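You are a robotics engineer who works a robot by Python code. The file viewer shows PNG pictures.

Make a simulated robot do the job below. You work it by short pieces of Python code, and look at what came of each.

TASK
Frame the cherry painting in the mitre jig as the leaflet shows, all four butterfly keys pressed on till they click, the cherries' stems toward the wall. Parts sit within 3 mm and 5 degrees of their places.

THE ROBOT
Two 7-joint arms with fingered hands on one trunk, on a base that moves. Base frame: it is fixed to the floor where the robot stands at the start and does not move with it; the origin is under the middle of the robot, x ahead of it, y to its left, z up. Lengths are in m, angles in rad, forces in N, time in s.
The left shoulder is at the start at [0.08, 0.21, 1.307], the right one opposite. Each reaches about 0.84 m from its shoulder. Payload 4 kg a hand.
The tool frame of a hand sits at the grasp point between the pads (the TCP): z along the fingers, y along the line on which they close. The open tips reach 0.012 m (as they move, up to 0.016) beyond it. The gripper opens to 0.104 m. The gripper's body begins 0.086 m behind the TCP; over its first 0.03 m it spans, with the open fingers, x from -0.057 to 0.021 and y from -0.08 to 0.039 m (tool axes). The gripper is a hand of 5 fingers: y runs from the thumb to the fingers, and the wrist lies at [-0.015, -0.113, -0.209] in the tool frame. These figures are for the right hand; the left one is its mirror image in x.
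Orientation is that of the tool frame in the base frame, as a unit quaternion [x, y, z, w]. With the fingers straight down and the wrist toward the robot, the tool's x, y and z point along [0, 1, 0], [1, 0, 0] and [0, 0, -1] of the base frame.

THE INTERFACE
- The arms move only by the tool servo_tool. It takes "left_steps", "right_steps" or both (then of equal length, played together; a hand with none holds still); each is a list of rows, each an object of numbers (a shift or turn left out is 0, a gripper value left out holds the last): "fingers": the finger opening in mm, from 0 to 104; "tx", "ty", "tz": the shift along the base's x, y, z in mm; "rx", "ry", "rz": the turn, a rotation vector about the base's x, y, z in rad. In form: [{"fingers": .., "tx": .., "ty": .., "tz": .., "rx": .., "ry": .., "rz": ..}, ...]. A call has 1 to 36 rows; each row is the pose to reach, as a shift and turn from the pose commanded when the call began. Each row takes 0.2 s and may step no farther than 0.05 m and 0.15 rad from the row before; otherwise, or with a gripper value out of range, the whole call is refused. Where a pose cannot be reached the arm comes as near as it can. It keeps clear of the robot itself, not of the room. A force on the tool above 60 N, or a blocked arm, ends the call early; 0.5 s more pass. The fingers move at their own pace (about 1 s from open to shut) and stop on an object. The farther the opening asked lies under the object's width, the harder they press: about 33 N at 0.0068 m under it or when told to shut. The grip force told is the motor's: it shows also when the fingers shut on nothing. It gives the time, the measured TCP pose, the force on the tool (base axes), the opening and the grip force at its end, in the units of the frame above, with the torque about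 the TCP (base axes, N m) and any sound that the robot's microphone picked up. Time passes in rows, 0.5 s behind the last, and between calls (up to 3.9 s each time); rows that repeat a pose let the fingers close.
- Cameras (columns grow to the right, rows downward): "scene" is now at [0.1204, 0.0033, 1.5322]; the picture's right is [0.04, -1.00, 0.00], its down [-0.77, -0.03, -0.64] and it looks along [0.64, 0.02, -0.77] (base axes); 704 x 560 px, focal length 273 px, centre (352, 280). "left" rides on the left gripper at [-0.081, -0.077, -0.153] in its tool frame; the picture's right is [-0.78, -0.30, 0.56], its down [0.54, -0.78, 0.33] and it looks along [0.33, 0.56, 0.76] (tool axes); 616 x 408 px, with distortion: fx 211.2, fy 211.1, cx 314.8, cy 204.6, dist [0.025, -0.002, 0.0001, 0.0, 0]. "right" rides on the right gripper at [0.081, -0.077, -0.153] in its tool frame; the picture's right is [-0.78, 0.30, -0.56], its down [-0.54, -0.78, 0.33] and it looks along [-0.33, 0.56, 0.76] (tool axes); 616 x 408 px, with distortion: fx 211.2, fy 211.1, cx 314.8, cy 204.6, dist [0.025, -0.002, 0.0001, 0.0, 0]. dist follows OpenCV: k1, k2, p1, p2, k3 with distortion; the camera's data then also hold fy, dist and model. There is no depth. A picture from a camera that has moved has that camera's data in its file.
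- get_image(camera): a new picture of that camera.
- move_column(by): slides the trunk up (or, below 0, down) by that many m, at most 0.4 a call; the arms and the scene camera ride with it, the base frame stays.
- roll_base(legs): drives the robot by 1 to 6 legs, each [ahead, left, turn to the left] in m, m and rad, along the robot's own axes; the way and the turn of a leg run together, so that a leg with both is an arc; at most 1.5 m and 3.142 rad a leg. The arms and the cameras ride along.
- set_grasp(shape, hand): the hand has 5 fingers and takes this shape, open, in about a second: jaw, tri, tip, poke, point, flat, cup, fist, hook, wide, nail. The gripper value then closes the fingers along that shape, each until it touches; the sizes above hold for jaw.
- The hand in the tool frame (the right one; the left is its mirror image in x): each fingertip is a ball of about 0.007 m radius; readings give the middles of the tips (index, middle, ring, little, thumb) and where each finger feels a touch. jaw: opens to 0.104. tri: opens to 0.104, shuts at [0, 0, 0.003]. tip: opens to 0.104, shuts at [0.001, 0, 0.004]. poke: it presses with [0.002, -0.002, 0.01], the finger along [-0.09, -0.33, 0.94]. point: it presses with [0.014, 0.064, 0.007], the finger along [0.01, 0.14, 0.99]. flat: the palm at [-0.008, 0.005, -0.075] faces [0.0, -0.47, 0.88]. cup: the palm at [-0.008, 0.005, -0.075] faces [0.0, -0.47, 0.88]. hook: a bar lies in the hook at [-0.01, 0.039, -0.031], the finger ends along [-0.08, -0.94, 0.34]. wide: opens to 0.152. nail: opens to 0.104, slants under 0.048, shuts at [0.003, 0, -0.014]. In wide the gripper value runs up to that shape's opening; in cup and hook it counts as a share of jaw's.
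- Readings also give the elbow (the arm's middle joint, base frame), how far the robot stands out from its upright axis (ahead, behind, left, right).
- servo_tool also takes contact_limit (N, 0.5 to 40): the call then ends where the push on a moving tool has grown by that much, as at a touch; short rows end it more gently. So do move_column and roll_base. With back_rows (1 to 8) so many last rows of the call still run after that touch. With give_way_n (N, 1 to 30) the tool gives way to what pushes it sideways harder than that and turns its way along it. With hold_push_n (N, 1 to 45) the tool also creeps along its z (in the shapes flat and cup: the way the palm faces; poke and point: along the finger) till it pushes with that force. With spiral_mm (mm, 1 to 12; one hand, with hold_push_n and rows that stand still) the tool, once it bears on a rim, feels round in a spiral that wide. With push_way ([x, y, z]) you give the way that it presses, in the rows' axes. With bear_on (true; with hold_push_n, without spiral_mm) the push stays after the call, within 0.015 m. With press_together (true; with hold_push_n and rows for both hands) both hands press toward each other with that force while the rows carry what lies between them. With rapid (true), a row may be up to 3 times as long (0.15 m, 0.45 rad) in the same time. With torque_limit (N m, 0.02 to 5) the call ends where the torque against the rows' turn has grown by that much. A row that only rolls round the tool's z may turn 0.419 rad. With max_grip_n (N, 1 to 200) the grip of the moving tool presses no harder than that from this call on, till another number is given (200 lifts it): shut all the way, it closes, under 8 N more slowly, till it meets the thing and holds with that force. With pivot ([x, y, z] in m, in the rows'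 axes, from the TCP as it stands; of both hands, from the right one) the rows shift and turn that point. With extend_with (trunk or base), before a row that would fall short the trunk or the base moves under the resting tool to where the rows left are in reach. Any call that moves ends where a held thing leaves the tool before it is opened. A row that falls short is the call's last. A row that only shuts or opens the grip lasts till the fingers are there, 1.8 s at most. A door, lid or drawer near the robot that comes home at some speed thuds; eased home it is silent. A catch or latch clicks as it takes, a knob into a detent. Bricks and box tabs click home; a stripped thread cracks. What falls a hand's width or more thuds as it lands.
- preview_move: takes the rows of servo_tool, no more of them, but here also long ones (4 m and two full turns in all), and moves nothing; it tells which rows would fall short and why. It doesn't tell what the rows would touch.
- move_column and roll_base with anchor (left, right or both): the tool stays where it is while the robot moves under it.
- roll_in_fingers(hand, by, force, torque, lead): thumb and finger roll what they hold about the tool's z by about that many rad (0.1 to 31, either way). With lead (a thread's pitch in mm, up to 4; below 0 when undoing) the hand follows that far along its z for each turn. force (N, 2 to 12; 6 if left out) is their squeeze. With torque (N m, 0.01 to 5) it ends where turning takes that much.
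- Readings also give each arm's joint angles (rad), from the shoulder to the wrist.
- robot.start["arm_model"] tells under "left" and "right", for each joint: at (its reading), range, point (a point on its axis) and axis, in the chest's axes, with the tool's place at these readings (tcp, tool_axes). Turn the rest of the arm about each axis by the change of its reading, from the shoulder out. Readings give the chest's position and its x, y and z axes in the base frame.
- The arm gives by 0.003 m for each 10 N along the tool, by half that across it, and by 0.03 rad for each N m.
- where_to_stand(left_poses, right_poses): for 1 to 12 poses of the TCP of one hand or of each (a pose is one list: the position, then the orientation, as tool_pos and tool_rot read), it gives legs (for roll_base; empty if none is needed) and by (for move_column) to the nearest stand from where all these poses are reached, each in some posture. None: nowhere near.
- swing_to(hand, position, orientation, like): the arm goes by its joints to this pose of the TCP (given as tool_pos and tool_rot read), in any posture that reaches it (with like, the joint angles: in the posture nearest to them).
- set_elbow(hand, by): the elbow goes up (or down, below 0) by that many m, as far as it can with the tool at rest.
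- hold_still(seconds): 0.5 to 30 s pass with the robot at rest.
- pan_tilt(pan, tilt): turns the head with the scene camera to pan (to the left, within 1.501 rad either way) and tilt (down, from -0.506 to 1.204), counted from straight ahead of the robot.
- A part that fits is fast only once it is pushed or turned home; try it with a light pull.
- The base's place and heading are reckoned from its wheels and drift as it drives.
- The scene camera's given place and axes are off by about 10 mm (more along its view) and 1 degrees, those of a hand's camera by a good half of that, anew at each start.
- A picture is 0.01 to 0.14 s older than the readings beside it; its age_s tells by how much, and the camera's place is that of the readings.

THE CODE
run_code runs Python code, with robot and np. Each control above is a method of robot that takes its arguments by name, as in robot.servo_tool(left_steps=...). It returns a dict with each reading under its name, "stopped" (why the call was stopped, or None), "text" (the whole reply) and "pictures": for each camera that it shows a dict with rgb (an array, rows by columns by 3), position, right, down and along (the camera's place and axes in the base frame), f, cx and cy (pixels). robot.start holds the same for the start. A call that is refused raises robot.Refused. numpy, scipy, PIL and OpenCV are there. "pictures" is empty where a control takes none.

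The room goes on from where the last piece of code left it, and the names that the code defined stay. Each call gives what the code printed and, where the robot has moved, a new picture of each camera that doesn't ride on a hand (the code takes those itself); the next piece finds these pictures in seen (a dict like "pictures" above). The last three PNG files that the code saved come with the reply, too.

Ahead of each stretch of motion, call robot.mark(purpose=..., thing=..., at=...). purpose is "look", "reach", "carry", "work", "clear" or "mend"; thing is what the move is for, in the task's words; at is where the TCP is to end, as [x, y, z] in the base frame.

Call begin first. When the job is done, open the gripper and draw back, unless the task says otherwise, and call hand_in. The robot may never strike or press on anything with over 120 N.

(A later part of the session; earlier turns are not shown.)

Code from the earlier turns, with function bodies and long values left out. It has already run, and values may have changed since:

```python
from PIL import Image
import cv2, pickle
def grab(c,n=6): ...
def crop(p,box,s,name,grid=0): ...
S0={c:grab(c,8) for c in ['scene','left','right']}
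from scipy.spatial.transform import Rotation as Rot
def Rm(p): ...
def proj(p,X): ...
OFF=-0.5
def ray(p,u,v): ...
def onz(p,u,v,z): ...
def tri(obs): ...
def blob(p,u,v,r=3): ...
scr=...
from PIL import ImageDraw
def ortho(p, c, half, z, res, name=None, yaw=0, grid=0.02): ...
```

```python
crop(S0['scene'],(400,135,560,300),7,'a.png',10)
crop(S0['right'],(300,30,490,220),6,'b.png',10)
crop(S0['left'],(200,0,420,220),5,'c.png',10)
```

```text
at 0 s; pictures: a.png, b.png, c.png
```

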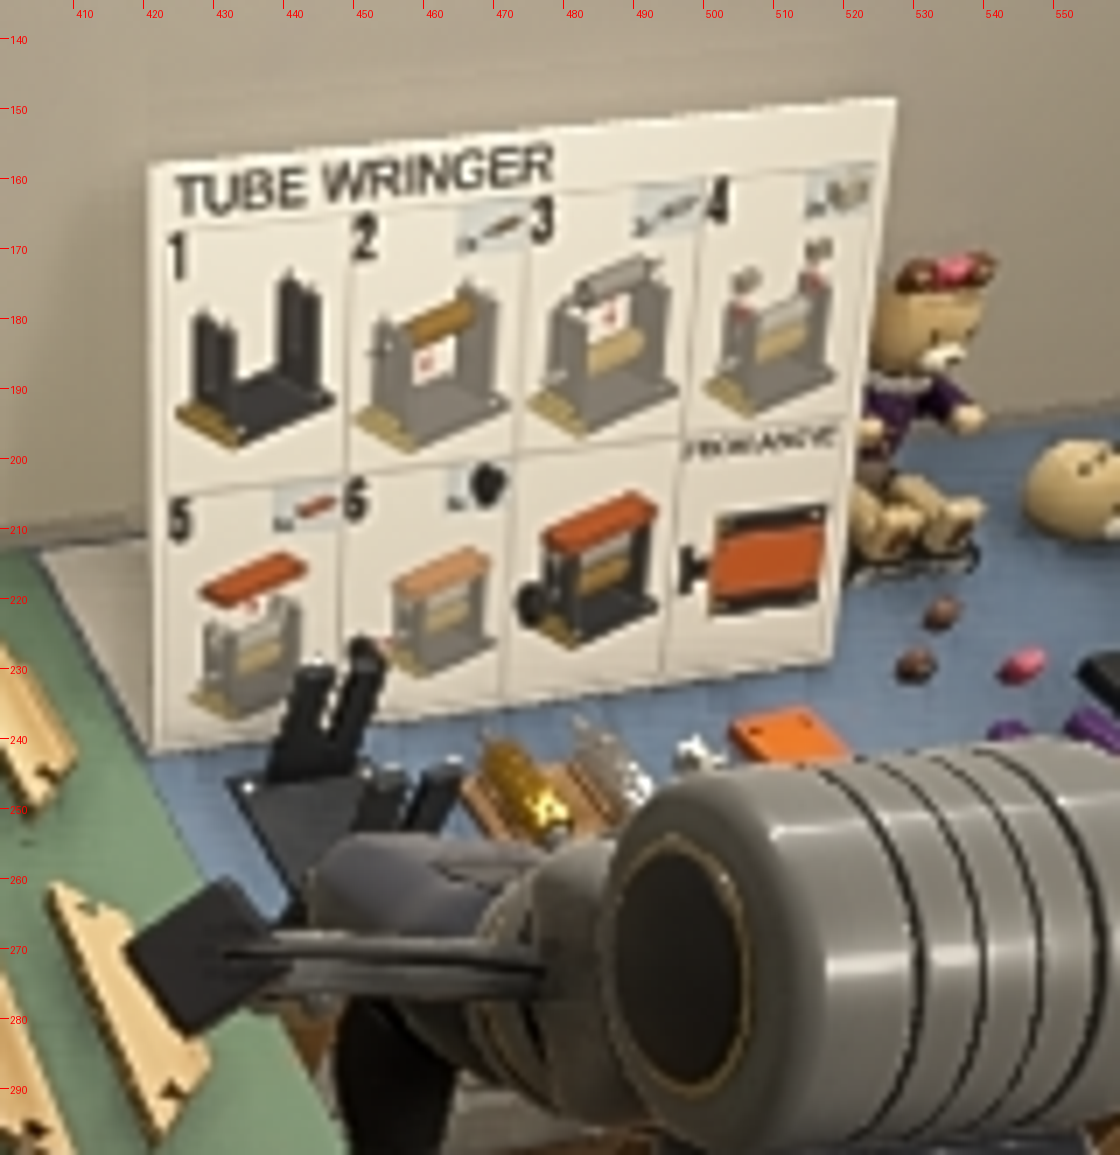

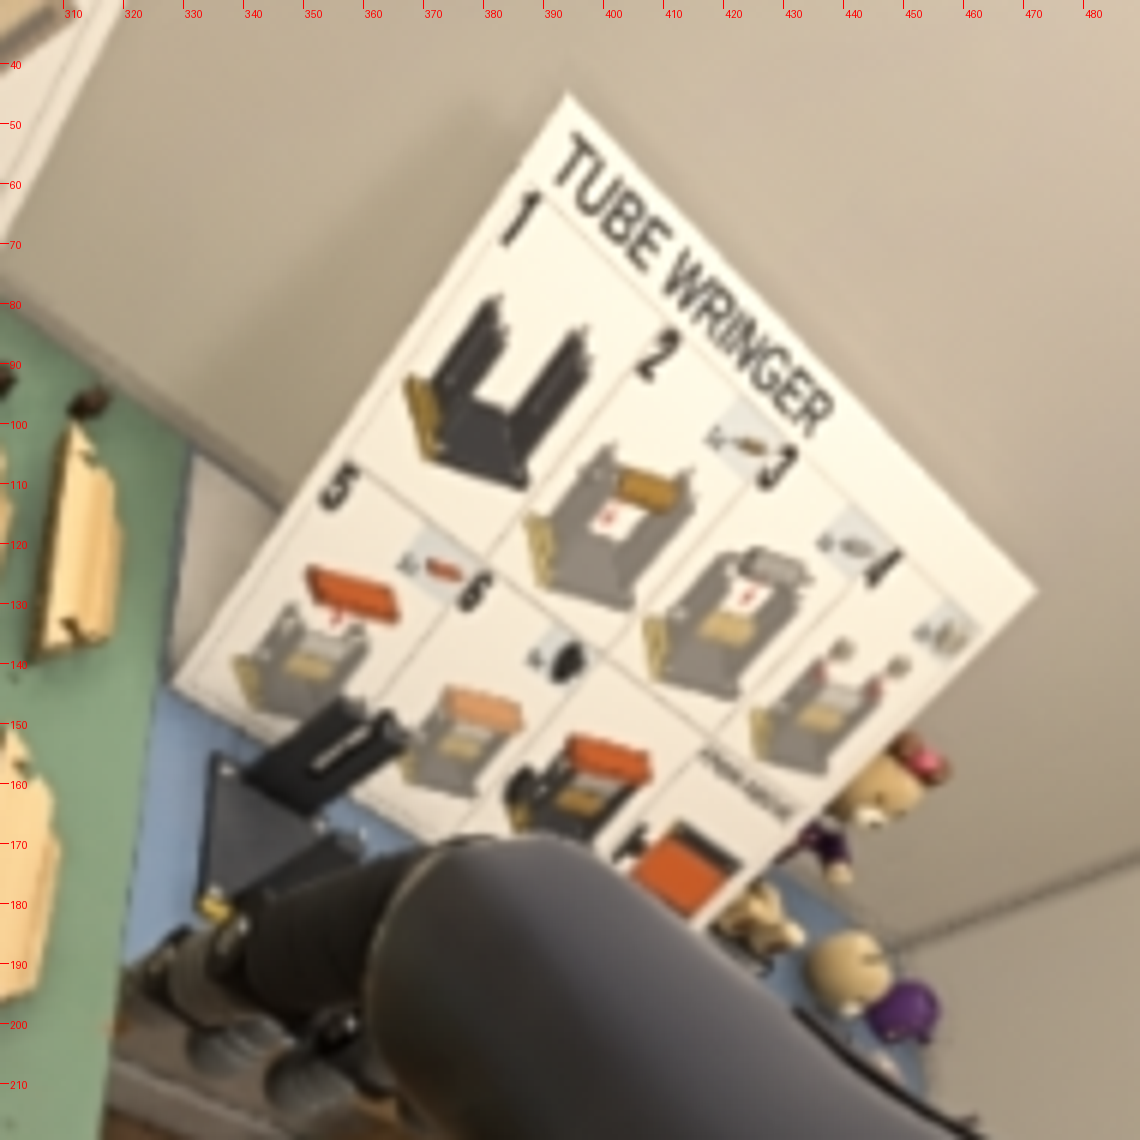

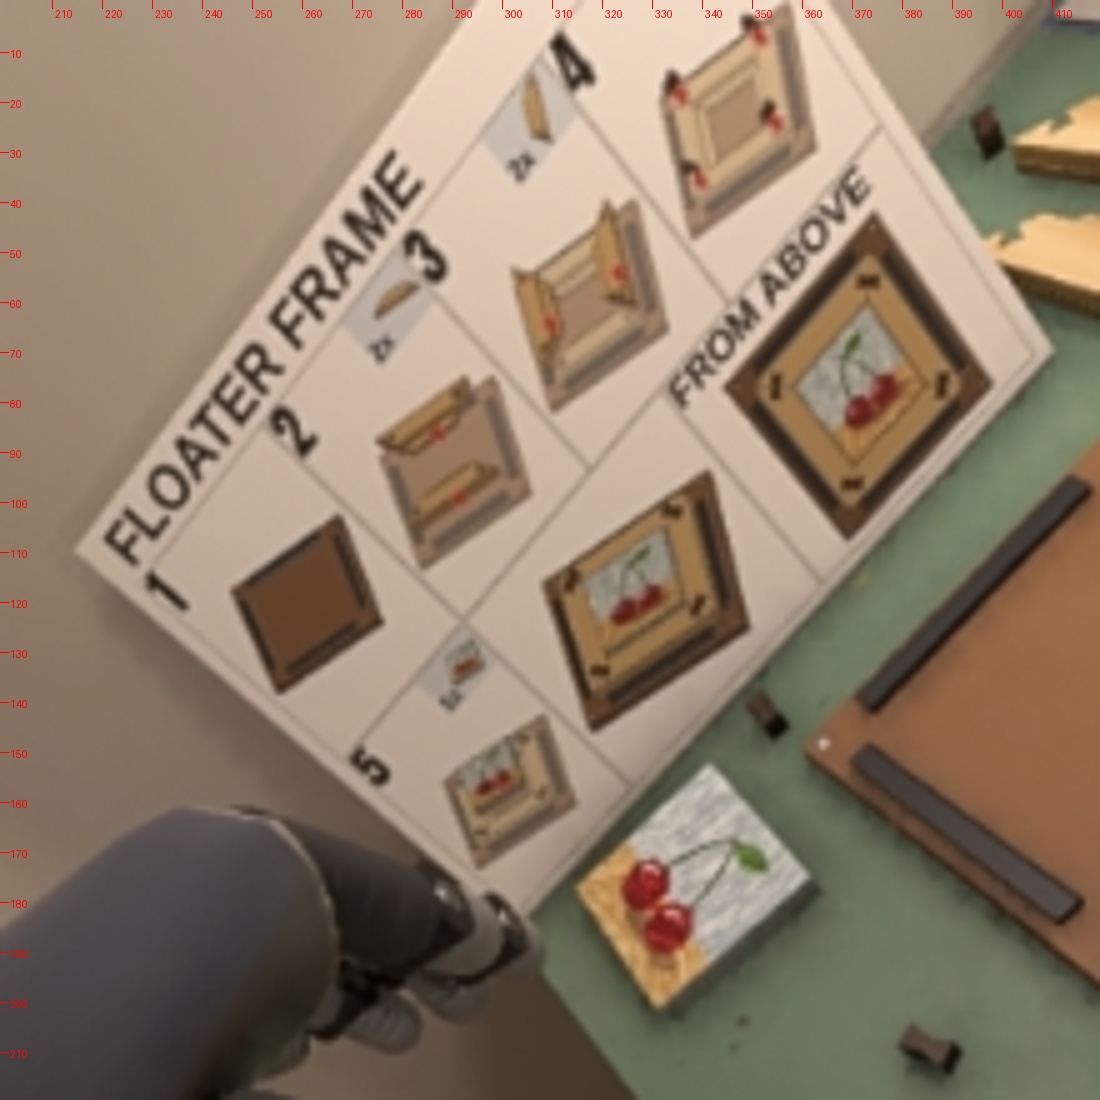

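```python
J0=np.array([0.707,0.015]); TH0=np.arctan2(0.0465+0.0445,0.198+0.1985)
print(np.degrees(TH0))
def toT(X,J=None,th=None):
    J=J0 if J is None else J; th=TH0 if th is None else th
    X=np.asarray(X,float); d=X[:2]-J; c,s=np.cos(th),np.sin(th)
    return np.array([c*d[0]+s*d[1],-s*d[0]+c*d[1],X[2]])
sc,lf,rt=S0['scene'],S0['left'],S0['right']
pts={'F_TL':[(sc,(244,174.3)),(lf,(214.5,109.5))],
'F_BR':[(sc,(376.5,248.5)),(lf,(410.3,69.5)),(rt,(277.7,112.3))],
'T_TL':[(sc,(420.5,157.7)),(rt,(394,44.5))],
'T_TR':[(sc,(527.7,148.5)),(rt,(472.5,128))],
'T_BL':[(sc,(421,242)),(rt,(328,143))],
'post1':[(sc,(444.5,229.5)),(rt,(358,146))],
'post2':[(sc,(452,226)),(rt,(364,148))],
'legR':[(sc,(400,389)),(rt,(222,259)),(lf,(511,206))],
'legL':[(sc,(309,408)),(rt,(108,234))],
}
for k,o in pts.items():
    X,e=tri(o); print(k,X,toT(X),e)
for k,uv,z in [('F_TR',(371,163),1.03),('F_TR',(371,163),1.05),('F_BL',(262,263),0.785),('wall',(390,214),0.78),('tableNL',(262,341.5),0.78),('tableNR',(448,309),0.78),('basefront',(350,468),0.25),('basefront',(350,468),0.35),('legL',(309,408),0),('legR',(400,389),0),
  ('keyNL',(302.3,314.5),0.79),('keyFL',(316.5,262),0.79),('key3',(379,226),0.79),('key4',(390.3,219),0.79),('A',(398.5,283),0.795),('B',(418,280),0.795),('C',(386.5,245),0.795),('D',(400,236),0.795),('paint',(290,275),0.8)]:
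    X=onz(sc,*uv,z); print(k,X,toT(X))
```

```text
12.925999124705953
F_TL [0.9738 0.3938 1.0546] [0.3447 0.3096 1.0546] [array([ 1.5, -0.1]), array([-1.1,  1.4])]
F_BR [ 0.9117 -0.0735  0.7839] [ 0.1798 -0.132   0.7839] [array([1.7, 0.2]), array([0.1, 2.5]), array([-0.1, -2.9])]
T_TL [ 1.1623 -0.2308  1.0313] [ 0.3888 -0.3414  1.0313] [array([ 1.9, -0.1]), array([-1.8, -1.6])]
T_TR [ 1.2044 -0.6457  1.0473] [ 0.337  -0.7552  1.0473] [array([2.3, 1.6]), array([-0.3, -3. ])]
T_BL [ 1.0643 -0.2864  0.6882] [ 0.2808 -0.3737  0.6882] [array([1.5, 0.1]), array([-1.3, -1.1])]
post1 [ 0.9832 -0.3417  0.8263] [ 0.1894 -0.4095  0.8263] [array([1.5, 0.7]), array([-0.8, -1.8])]
post2 [ 1.0541 -0.3944  0.789 ] [ 0.2467 -0.4766  0.789 ] [array([1.1, 0.6]), array([-0.5, -1.3])]
legR [ 0.6634 -0.2595 -0.0829] [-0.1039 -0.2578 -0.0829] [array([ 0.3, -0.4]), array([ 0.9, -1.7]), array([1.7, 2.3])]
legL [ 0.5597  0.2622 -0.1845] [-0.0883  0.2739 -0.1845] [array([1.2, 1.1]), array([-0.9, -1.8])]
F_TR [ 1.1151 -0.0332  1.03  ] [ 0.387  -0.1383  1.03  ]
F_TR [ 1.0755 -0.0318  1.05  ] [ 0.3487 -0.128   1.05  ]
F_BL [0.8168 0.3664 0.785 ] [0.1856 0.318  0.785 ]
wall [ 1.1443 -0.1328  0.78  ] [ 0.3931 -0.2418  0.78  ]
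tableNL [0.4976 0.288  0.78  ] [-0.1431  0.3129  0.78  ]
tableNR [ 0.6368 -0.2964  0.78  ] [-0.1381 -0.2878  0.78  ]
basefront [0.2416 0.0136 0.25  ] [-0.4539  0.1028  0.25  ]
basefront [0.2322 0.0128 0.35  ] [-0.4633  0.1041  0.35  ]
legL [0.5177 0.2414 0.    ] [-0.1339  0.2631  0.    ]
legR [ 0.6331 -0.244   0.    ] [-0.1299 -0.2359  0.    ]
keyNL [0.5915 0.1786 0.79  ] [-0.076   0.1853  0.79  ]
keyFL [0.8248 0.1608 0.79  ] [0.1474 0.1157 0.79  ]
key3 [ 1.0452 -0.0797  0.79  ] [ 0.3084 -0.1679  0.79  ]
key4 [ 1.0949 -0.1303  0.79  ] [ 0.3455 -0.2284  0.79  ]
A [ 0.7297 -0.1384  0.795 ] [-0.0122 -0.1546  0.795 ]
B [ 0.7459 -0.2081  0.795 ] [-0.012  -0.2262  0.795 ]
C [ 0.9225 -0.1054  0.795 ] [ 0.1831 -0.1656  0.795 ]
D [ 0.9783 -0.1629  0.795 ] [ 0.2246 -0.234   0.795 ]
paint [0.7483 0.2452 0.8   ] [0.0917 0.2151 0.8   ]
at 0 s; pictures: none, as the robot has not moved
```

```python
AM=robot.start['arm_model']
def fk(h,q,full=False):
    m=AM[h]; R=np.eye(3); t=np.zeros(3); pts=[]; axs=[]
    for i in range(7):
        a=np.array(m['axis'][i]); a=a/np.linalg.norm(a); p=np.array(m['point'][i])
        pts.append(R@p+t); axs.append(R@a)
        Ri=Rot.from_rotvec(a*(q[i]-m['at'][i])).as_matrix()
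        t=R@(p-Ri@p)+t; R=R@Ri
    P=R@np.array(m['tcp'])+t; Rt=R@np.array(m['tool_axes']).T
    U,_,V=np.linalg.svd(Rt); Rt=U@V
    return (P,Rt,np.array(pts),np.array(axs)) if full else (P,Rt)
def ik(h,P,R,q0,it=80):
    q=np.array(q0,float); lo,hi=np.array(AM[h]['range']).T; lo=lo+0.03; hi=hi-0.03
    for k in range(it):
        p,r,pts,axs=fk(h,q,True)
        e=np.r_[P-p,0.3*Rot.from_matrix(R@r.T).as_rotvec()]
        if np.linalg.norm(e)<1e-4: break
        J=np.vstack([np.cross(axs,p-pts).T,0.3*axs.T])
        for rep in range(2):
            dq=J.T@np.linalg.solve(J@J.T+1e-4*np.eye(6),e)
            bad=((q>=hi-1e-6)&(dq>0))|((q<=lo+1e-6)&(dq<0)); J[:,bad]=0
        dq*=min(1,0.25/np.abs(dq).max()); q=np.clip(q+dq,lo,hi)
    return q,np.linalg.norm(e),pts
def Rz(a): return Rot.from_rotvec([0,0,a]).as_matrix()
RD=np.array([[0,1,0],[1,0,0],[0,0,-1.]]).T
def Rtool(yaw,tiltY=0,tiltX=0):  # yaw of tool y from +x; tilts about the tool's own y and x
    return Rz(yaw)@RD@Rot.from_euler('y',tiltY).as_matrix()@Rot.from_euler('x',tiltX).as_matrix()
d=np.radians
poses={'right':[('A',(-0.012,-0.155),90),('B',(-0.012,-0.226),90),('B-',(-0.012,-0.226),-90),('C',(0.183,-0.166),90),('D',(0.225,-0.234),90),('far',(0.07,0),0),('near',(-0.07,0),0),('L',(0,0.07),90),('R',(0,-0.07),90),('R-',(0,-0.07),-90),('k3',(0.308,-0.168),0),('k3',(0.308,-0.168),60),('k4',(0.345,-0.228),0),('k4',(0.345,-0.228),60),('cFR',(0.07,-0.07),-45),('cNR',(-0.07,-0.07),45),('cFL',(0.07,0.07),45),('cNL',(-0.07,0.07),-45)],
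'left':[('B-',(-0.012,-0.226),-90),('near',(-0.07,0),0),('kNL',(-0.076,0.185),-75),('kFL',(0.147,0.116),-100),('paint',(0.09,0.215),-95),('paint',(0.09,0.215),-5),('ctr',(0,0),0),('ctr',(0,0),90),('cNL',(-0.07,0.07),-45),('cFL',(0.07,0.07),45),('cFL',(0.07,0.07),-135)]}
def test(bx,by,cz):
    print('stand',bx,by,cz)
    for h in poses:
        for n,xy,yw in poses[h]:
            q=np.array(AM[h]['at']); P0,R0=fk(h,q); P=np.array([xy[0]-bx,xy[1]-by,0.795-cz])
            for s in np.linspace(0.2,1,5): q,e,pts=ik(h,P0+(P-P0)*s,Rtool(d(yw)*s),q,25)
            print(h[0],n,yw,'err %.3f'%e,np.round(q,2),'elbow',np.round(pts[3]+[bx,by,cz],2))
test(-0.44,-0.03,1.19)
```

```text
stand -0.44 -0.03 1.19
r A 90 err 0.000 [ 0.31  0.36 -0.31  1.5   0.77 -1.79 -1.4 ] elbow [-0.28 -0.27  0.9 ]
r B 90 err 0.000 [ 0.45  0.4  -0.25  1.45  0.77 -1.9  -1.56] elbow [-0.28 -0.29  0.91]
r B- -90 err 0.000 [-0.55  0.33  0.24  1.53 -0.76 -1.98  1.63] elbow [-0.3  -0.19  0.9 ]
r C 90 err 0.000 [ 0.1   1.15 -0.28  0.21  0.92 -1.42 -1.73] elbow [-0.1  -0.27  1.05]
r D 90 err 0.033 [ 0.18  1.24 -0.24  0.06  0.87 -1.39 -1.87] elbow [-0.09 -0.3   1.07]
r far 0 err 0.000 [-0.29  0.46 -0.46  1.4  -0.23 -1.34  0.76] elbow [-0.25 -0.22  0.91]
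r near 0 err 0.000 [-0.32  0.12 -0.62  1.8  -0.44 -1.5   0.9 ] elbow [-0.34 -0.24  0.89]
r L 90 err 0.000 [-0.16  0.58 -0.51  1.24  0.79 -1.36 -0.92] elbow [-0.21 -0.23  0.93]
r R 90 err 0.000 [ 0.14  0.42 -0.39  1.44  0.78 -1.62 -1.21] elbow [-0.26 -0.26  0.91]
r R- -90 err 0.000 [-1.    0.67  0.56  1.13 -0.95 -1.97  1.89] elbow [-0.28 -0.09  0.94]
r k3 0 err 0.000 [-0.07  1.13 -0.22  0.25  0.09 -0.73  0.19] elbow [-0.1  -0.23  1.04]
r k3 60 err 0.046 [ 0.05  1.24 -0.15  0.06  0.81 -0.98 -1.36] elbow [-0.09 -0.26  1.07]
r k4 0 err 0.022 [ 0.01  1.22 -0.18  0.06  0.17 -0.61  0.01] elbow [-0.09 -0.25  1.07]
r k4 60 err 0.079 [ 0.13  1.25 -0.12  0.06  0.79 -0.98 -1.43] elbow [-0.09 -0.28  1.08]
r cFR -45 err 0.000 [-0.37  0.53 -0.37  1.28 -0.46 -1.71  1.4 ] elbow [-0.23 -0.2   0.92]
r cNR 45 err 0.000 [ 0.07 -0.08 -0.38  1.96  0.26 -1.31 -0.47] elbow [-0.41 -0.24  0.89]
r cFL 45 err 0.000 [-0.24  0.57 -0.49  1.25  0.31 -1.12 -0.08] elbow [-0.22 -0.21  0.93]
r cNL -45 err 0.000 [-0.89  0.57 -0.31  1.22 -0.48 -1.96  1.78] elbow [-0.27 -0.13  0.93]
l B- -90 err 0.000 [-0.46  0.71 -0.41  1.02  0.72 -1.22 -0.81] elbow [-0.2   0.11  0.95]
l near 0 err 0.000 [-0.31 -0.06 -0.41  1.94 -0.44 -1.39  0.69] elbow [-0.39  0.2   0.89]
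l kNL -75 err 0.000 [ 0.38  0.13  0.03  1.77  0.68 -1.92 -1.49] elbow [-0.35  0.19  0.89]
l kFL -100 err 0.000 [ 0.13  1.03 -0.2   0.44  0.8  -1.61 -1.81] elbow [-0.12  0.22  1.02]
l paint -95 err 0.000 [ 0.36  0.8  -0.15  0.83  0.74 -1.82 -1.81] elbow [-0.17  0.25  0.97]
l paint -5 err 0.000 [ 0.18  0.28 -0.01  1.58  0.17 -1.24 -0.26] elbow [-0.3   0.19  0.9 ]
l ctr 0 err 0.000 [-0.28  0.14 -0.33  1.76 -0.32 -1.36  0.61] elbow [-0.34  0.18  0.89]
l ctr 90 err 0.000 [-1.01  0.69  0.57  1.09 -0.96 -1.97  1.91] elbow [-0.28  0.02  0.95]
l cNL -45 err 0.000 [ 0.05 -0.12 -0.13  2.    0.4  -1.38 -0.69] elbow [-0.42  0.18  0.89]
l cFL 45 err 0.000 [-0.33  0.42 -0.22  1.42 -0.54 -1.64  1.23] elbow [-0.26  0.15  0.91]
l cFL -135 err 0.000 [ 0.04  0.93 -0.37  0.64  0.84 -1.89 -2.1 ] elbow [-0.13  0.2   1.  ]
at 0 s; pictures: none, as the robot has not moved
```

```python
tgt=J0+Rz(TH0)[:2,:2]@np.array([-0.42,-0.03])
x,y,hd=robot.start['robot x, y, heading']
turn=TH0-hd
v=Rz(-hd-turn/2)[:2,:2]@(tgt-np.array([x,y]))/np.sinc(turn/2/np.pi)
print(tgt,v,turn)
robot.mark(purpose='reach',thing='first frame rail',at=[0.79,-0.18,0.94])
r=robot.roll_base(legs=[[float(v[0]),float(v[1]),float(turn)]])
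print(r['text'])
if not r['stopped']:
    r=robot.move_column(by=-0.13)
    print(r['text'])
```

```text
[ 0.3044 -0.1082] [ 0.2895 -0.1428] 0.22760124383602398
time_s: 2.7
left_tool_pos: [0.7088, 0.1891, 1.1]
left_tool_rot: [0.626, 0.78, -0.001, 0.0]
left_ft_force: [-0.4, -0.6, 0.4]
left_moment: [-0.02, -0.05, 0.02]
left_grip_width: 0.1037
left_finger_force: 0.1
left_shape: jaw
left_fingertips: [[-0.0055, 0.0586, 0.0029], [0.0106, 0.0586, 0.0042], [0.0281, 0.0596, -0.0001], [0.0434, 0.0566, -0.0187], [0.0008, -0.0586, 0.0021]]
left_joint angles: [0.096, 0.548, -0.047, 2.089, 0.059, -1.991, -0.005]
left_elbow: [0.4669, 0.1499, 1.043]
right_tool_pos: [0.7916, -0.1901, 1.0706]
right_tool_rot: [0.625, 0.781, -0.001, -0.002]
right_ft_force: [-0.3, 0.1, -0.3]
right_moment: [-0.03, 0.01, 0.01]
right_grip_width: 0.1037
right_finger_force: 0.0
right_shape: jaw
right_fingertips: [[0.0061, 0.0579, 0.0031], [-0.0109, 0.0588, 0.0043], [-0.028, 0.0585, -0.0002], [-0.0425, 0.0569, -0.0191], [0.0006, -0.0591, 0.0019]]
right_joint angles: [0.14, 0.445, -0.232, 2.091, 0.038, -1.88, 0.127]
right_elbow: [0.5377, -0.3004, 1.0243]
trunk travel left (down, up): [-0.682, 0.158]
robot x, y, heading: [0.3035, -0.1148, 0.22]
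stands out: [0.539, 0.27, 0.28, 0.283]
chest position: [0.3062, -0.1145, 1.3063]
chest axes: [[0.9762, 0.2169, -0.0033], [-0.2169, 0.9762, 0.0003], [0.0033, 0.0004, 1.0]]
head pan, tilt: [0.037, 0.869]
time_s: 4.8
left_tool_pos: [0.7078, 0.1884, 0.9728]
left_tool_rot: [0.626, 0.78, -0.001, 0.0]
left_ft_force: [0.3, 0.7, -0.3]
left_moment: [0.01, -0.01, 0.0]
left_grip_width: 0.1037
left_finger_force: 0.1
left_shape: jaw
left_fingertips: [[-0.0055, 0.0586, 0.0029], [0.0106, 0.0586, 0.0042], [0.0281, 0.0596, -0.0001], [0.0434, 0.0566, -0.0187], [0.0008, -0.0586, 0.0021]]
left_joint angles: [0.094, 0.546, -0.047, 2.091, 0.059, -1.99, -0.005]
left_elbow: [0.4679, 0.1502, 0.9127]
right_tool_pos: [0.7898, -0.1892, 0.9421]
right_tool_rot: [0.625, 0.781, 0.0, -0.001]
right_ft_force: [0.4, 0.0, -0.1]
right_moment: [-0.01, 0.01, 0.0]
right_grip_width: 0.1037
right_finger_force: 0.1
right_shape: jaw
right_fingertips: [[0.0061, 0.0579, 0.0031], [-0.0109, 0.0588, 0.0043], [-0.028, 0.0585, -0.0002], [-0.0425, 0.0569, -0.0191], [0.0006, -0.0591, 0.0019]]
right_joint angles: [0.14, 0.443, -0.234, 2.093, 0.038, -1.88, 0.129]
right_elbow: [0.5395, -0.2997, 0.8991]
trunk travel left (down, up): [-0.552, 0.288]
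robot x, y, heading: [0.3035, -0.1148, 0.22]
stands out: [0.538, 0.27, 0.28, 0.283]
chest position: [0.3043, -0.113, 1.1779]
chest axes: [[0.9762, 0.2169, -0.0021], [-0.2169, 0.9762, 0.0], [0.0021, 0.0005, 1.0]]
head pan, tilt: [0.037, 0.869]
at 5 s; pictures: scene
```

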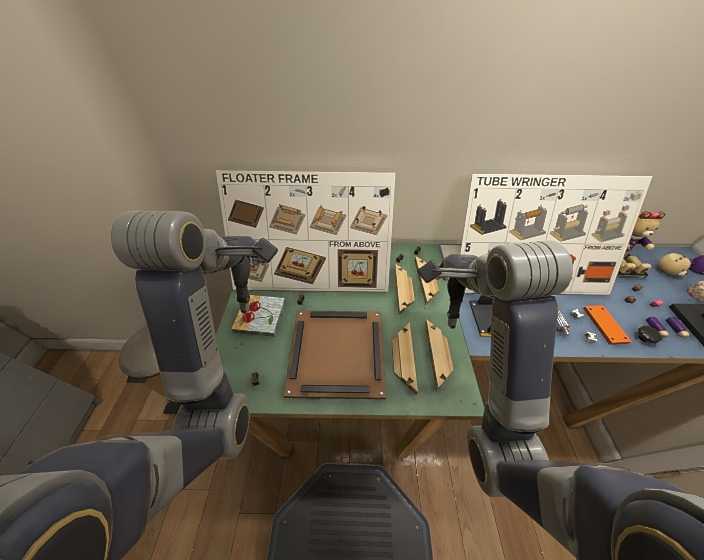

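```python
LAST=r
S1={c:grab(c,8) for c in ['scene','left','right']}
for c in S1: print({k:v for k,v in S1[c].items() if k in('position','along')})
crop(S1['scene'],(210,160,490,425),5,'a.png',20)
crop(S1['left'],(0,0,616,408),2.4,'b.png',40)
crop(S1['right'],(0,0,616,408),2.4,'c.png',40)
```

```text
{'position': array([ 0.4183, -0.0856,  1.4026]), 'along': array([ 0.6227,  0.1627, -0.7654])}
{'position': array([0.6497, 0.093 , 1.1258]), 'along': array([ 0.4698,  0.4459, -0.7619])}
{'position': array([ 0.6961, -0.1256,  1.0964]), 'along': array([ 0.615 , -0.2055, -0.7613])}
at 5 s; pictures: a.png, b.png, c.png
```

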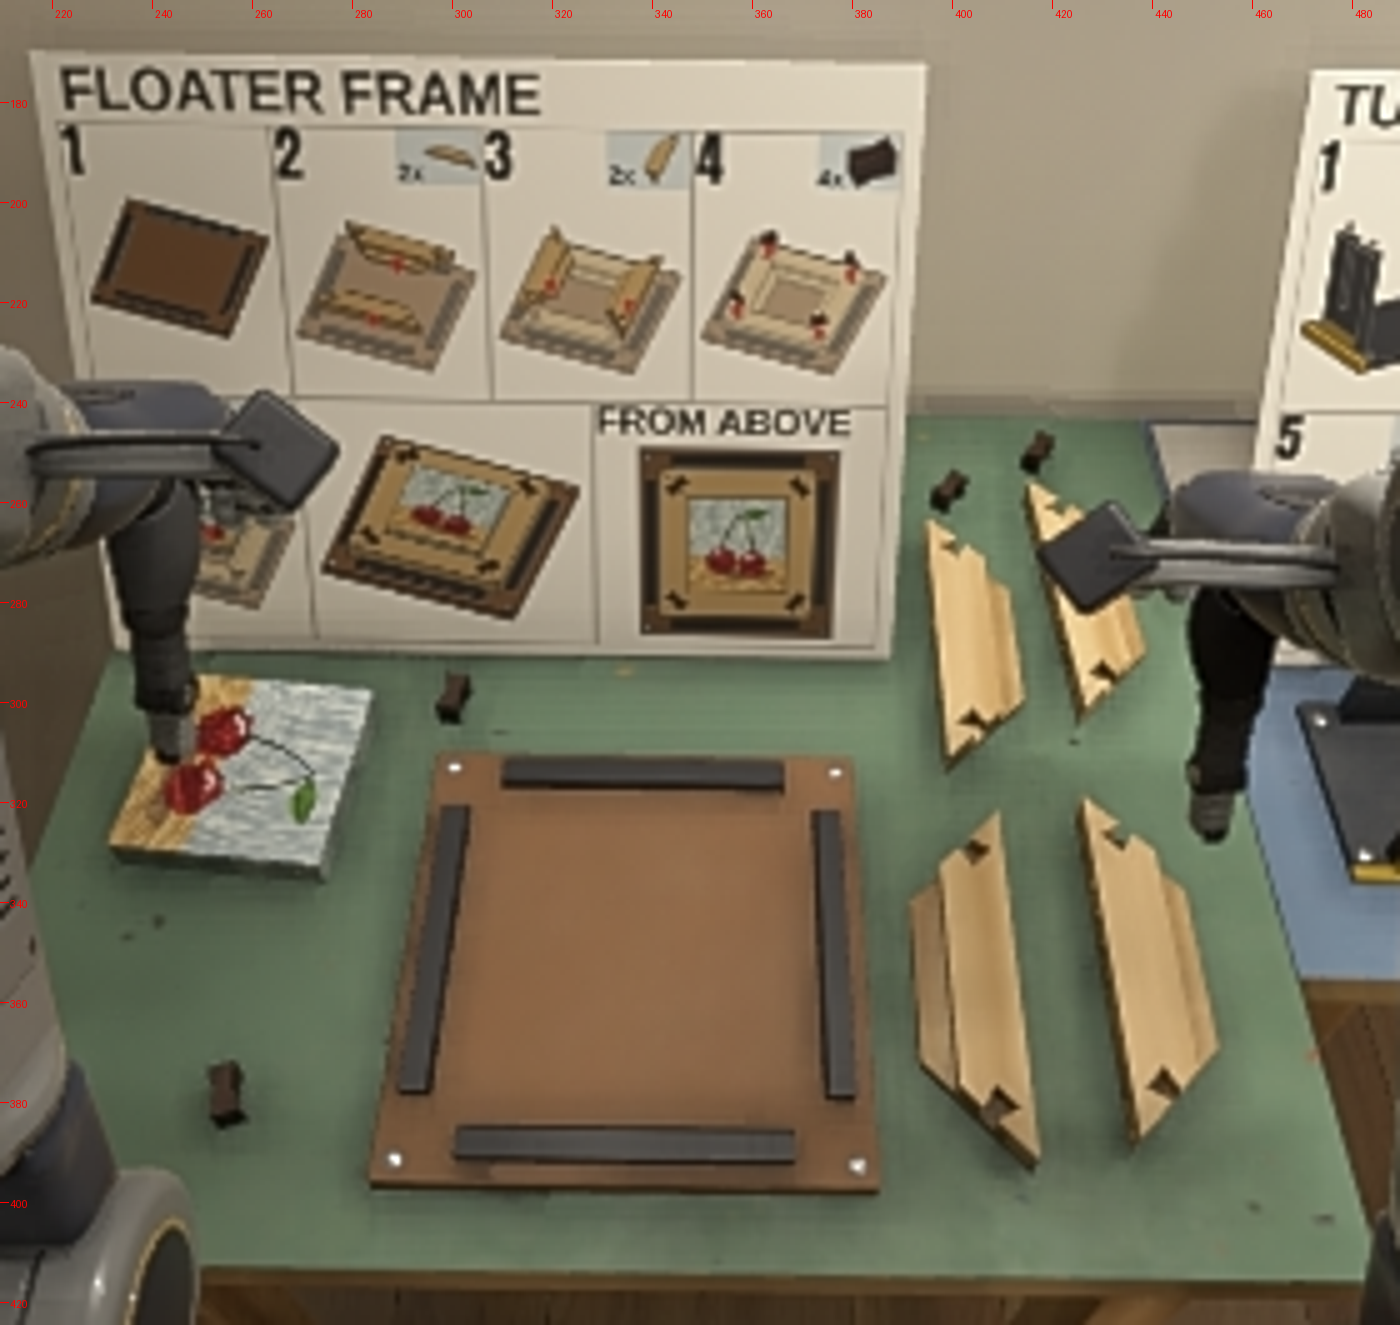

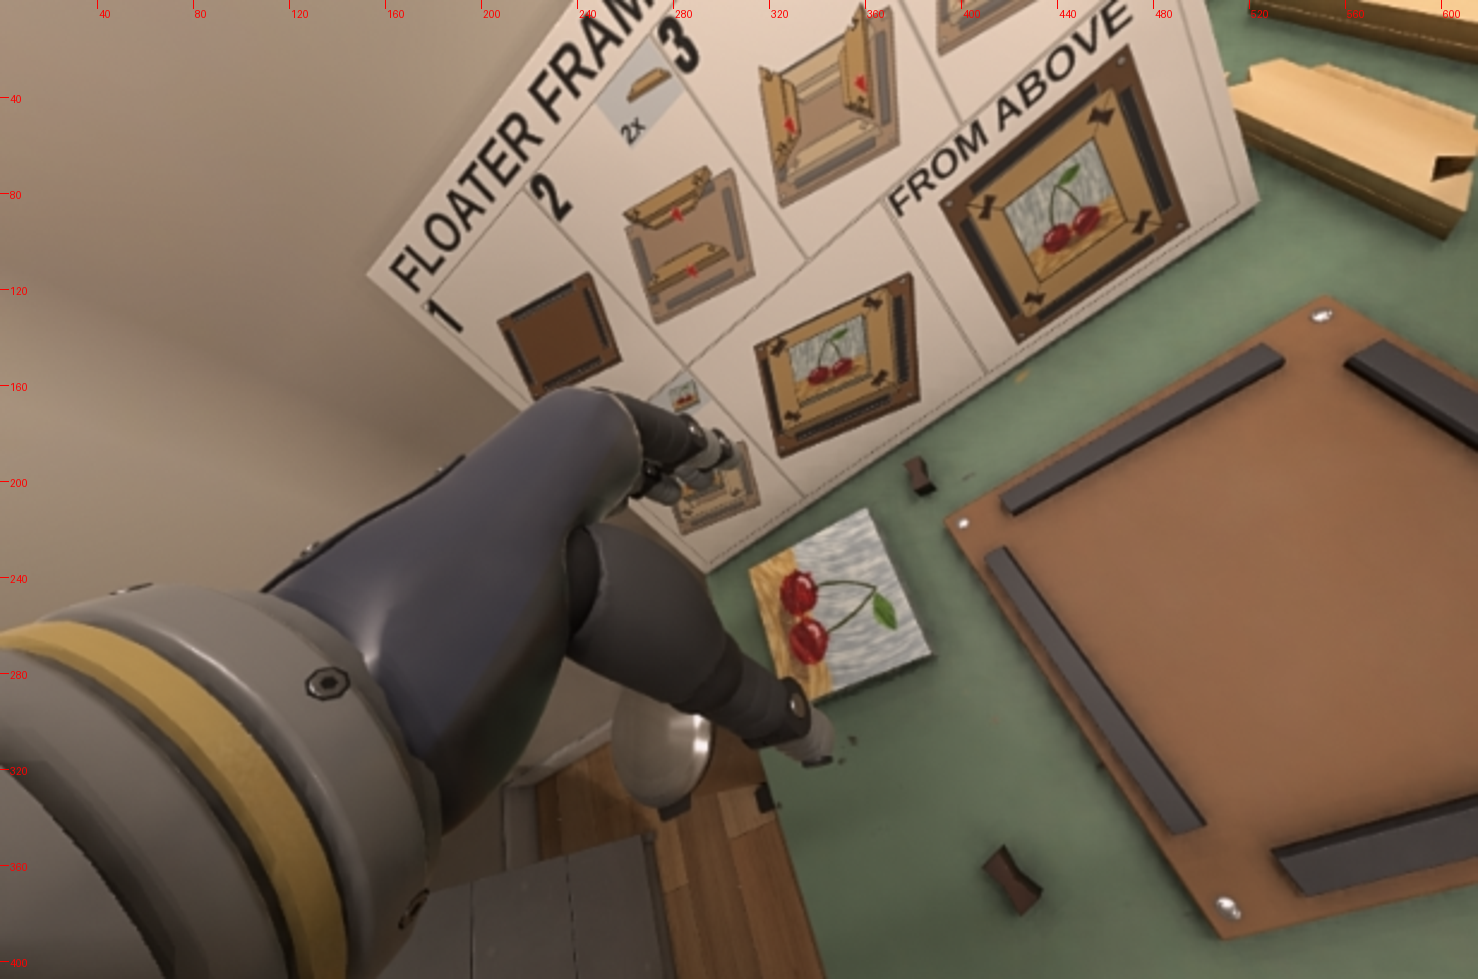

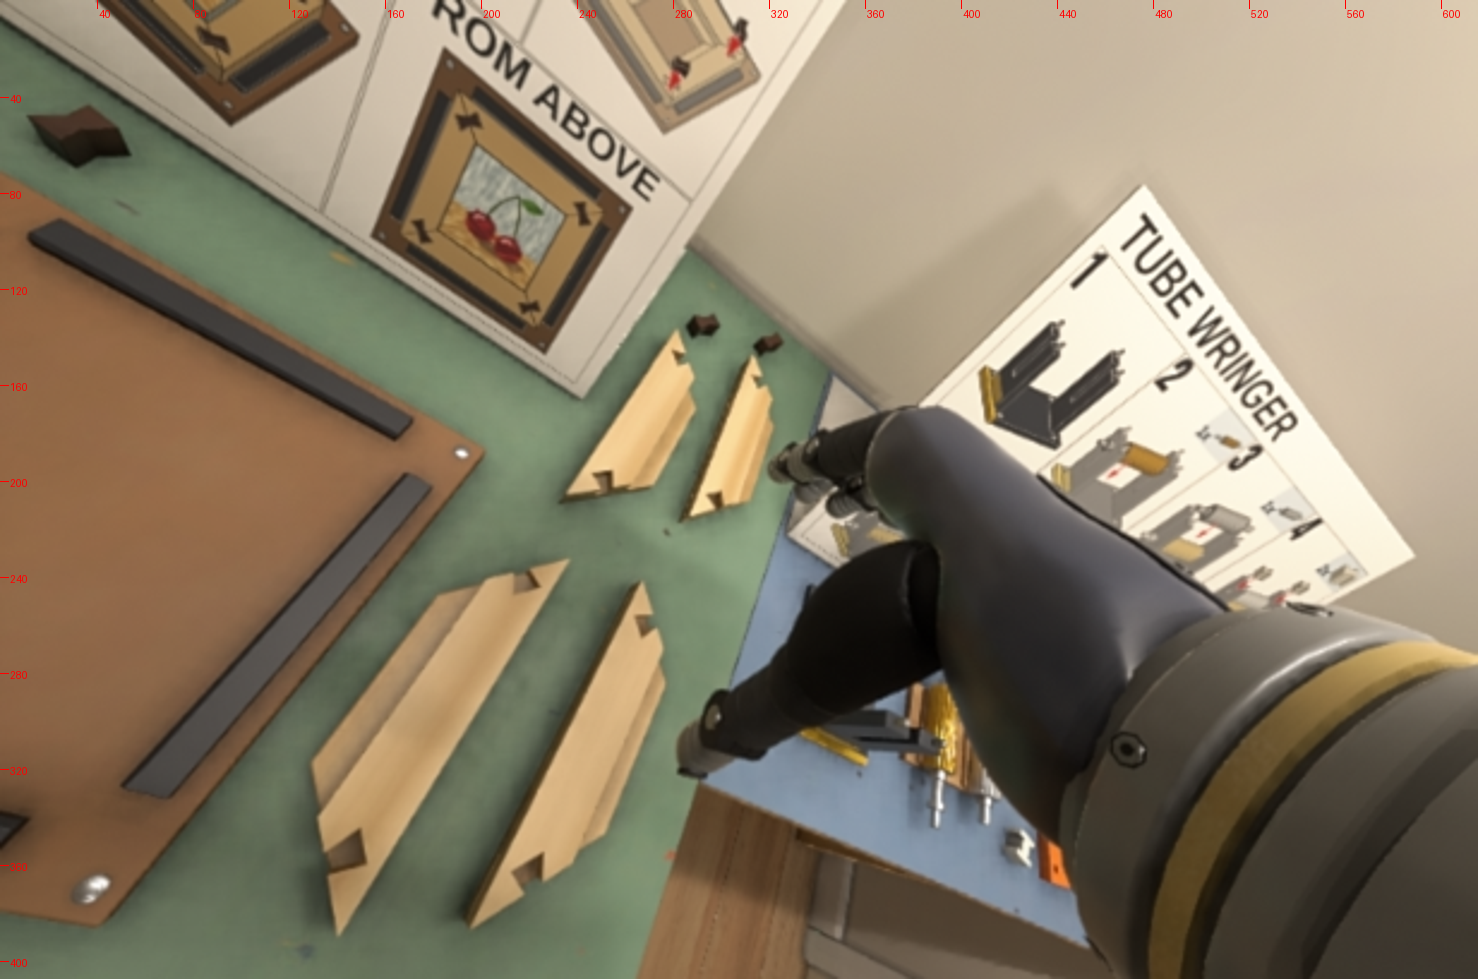

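```python
crop(S1['left'],(230,0,530,200),5,'a.png',10)
crop(S1['right'],(110,220,300,400),7,'b.png',10)
crop(S1['right'],(0,0,340,230),4.4,'c.png',10)
```

```text
at 5 s; pictures: a.png, b.png, c.png
```

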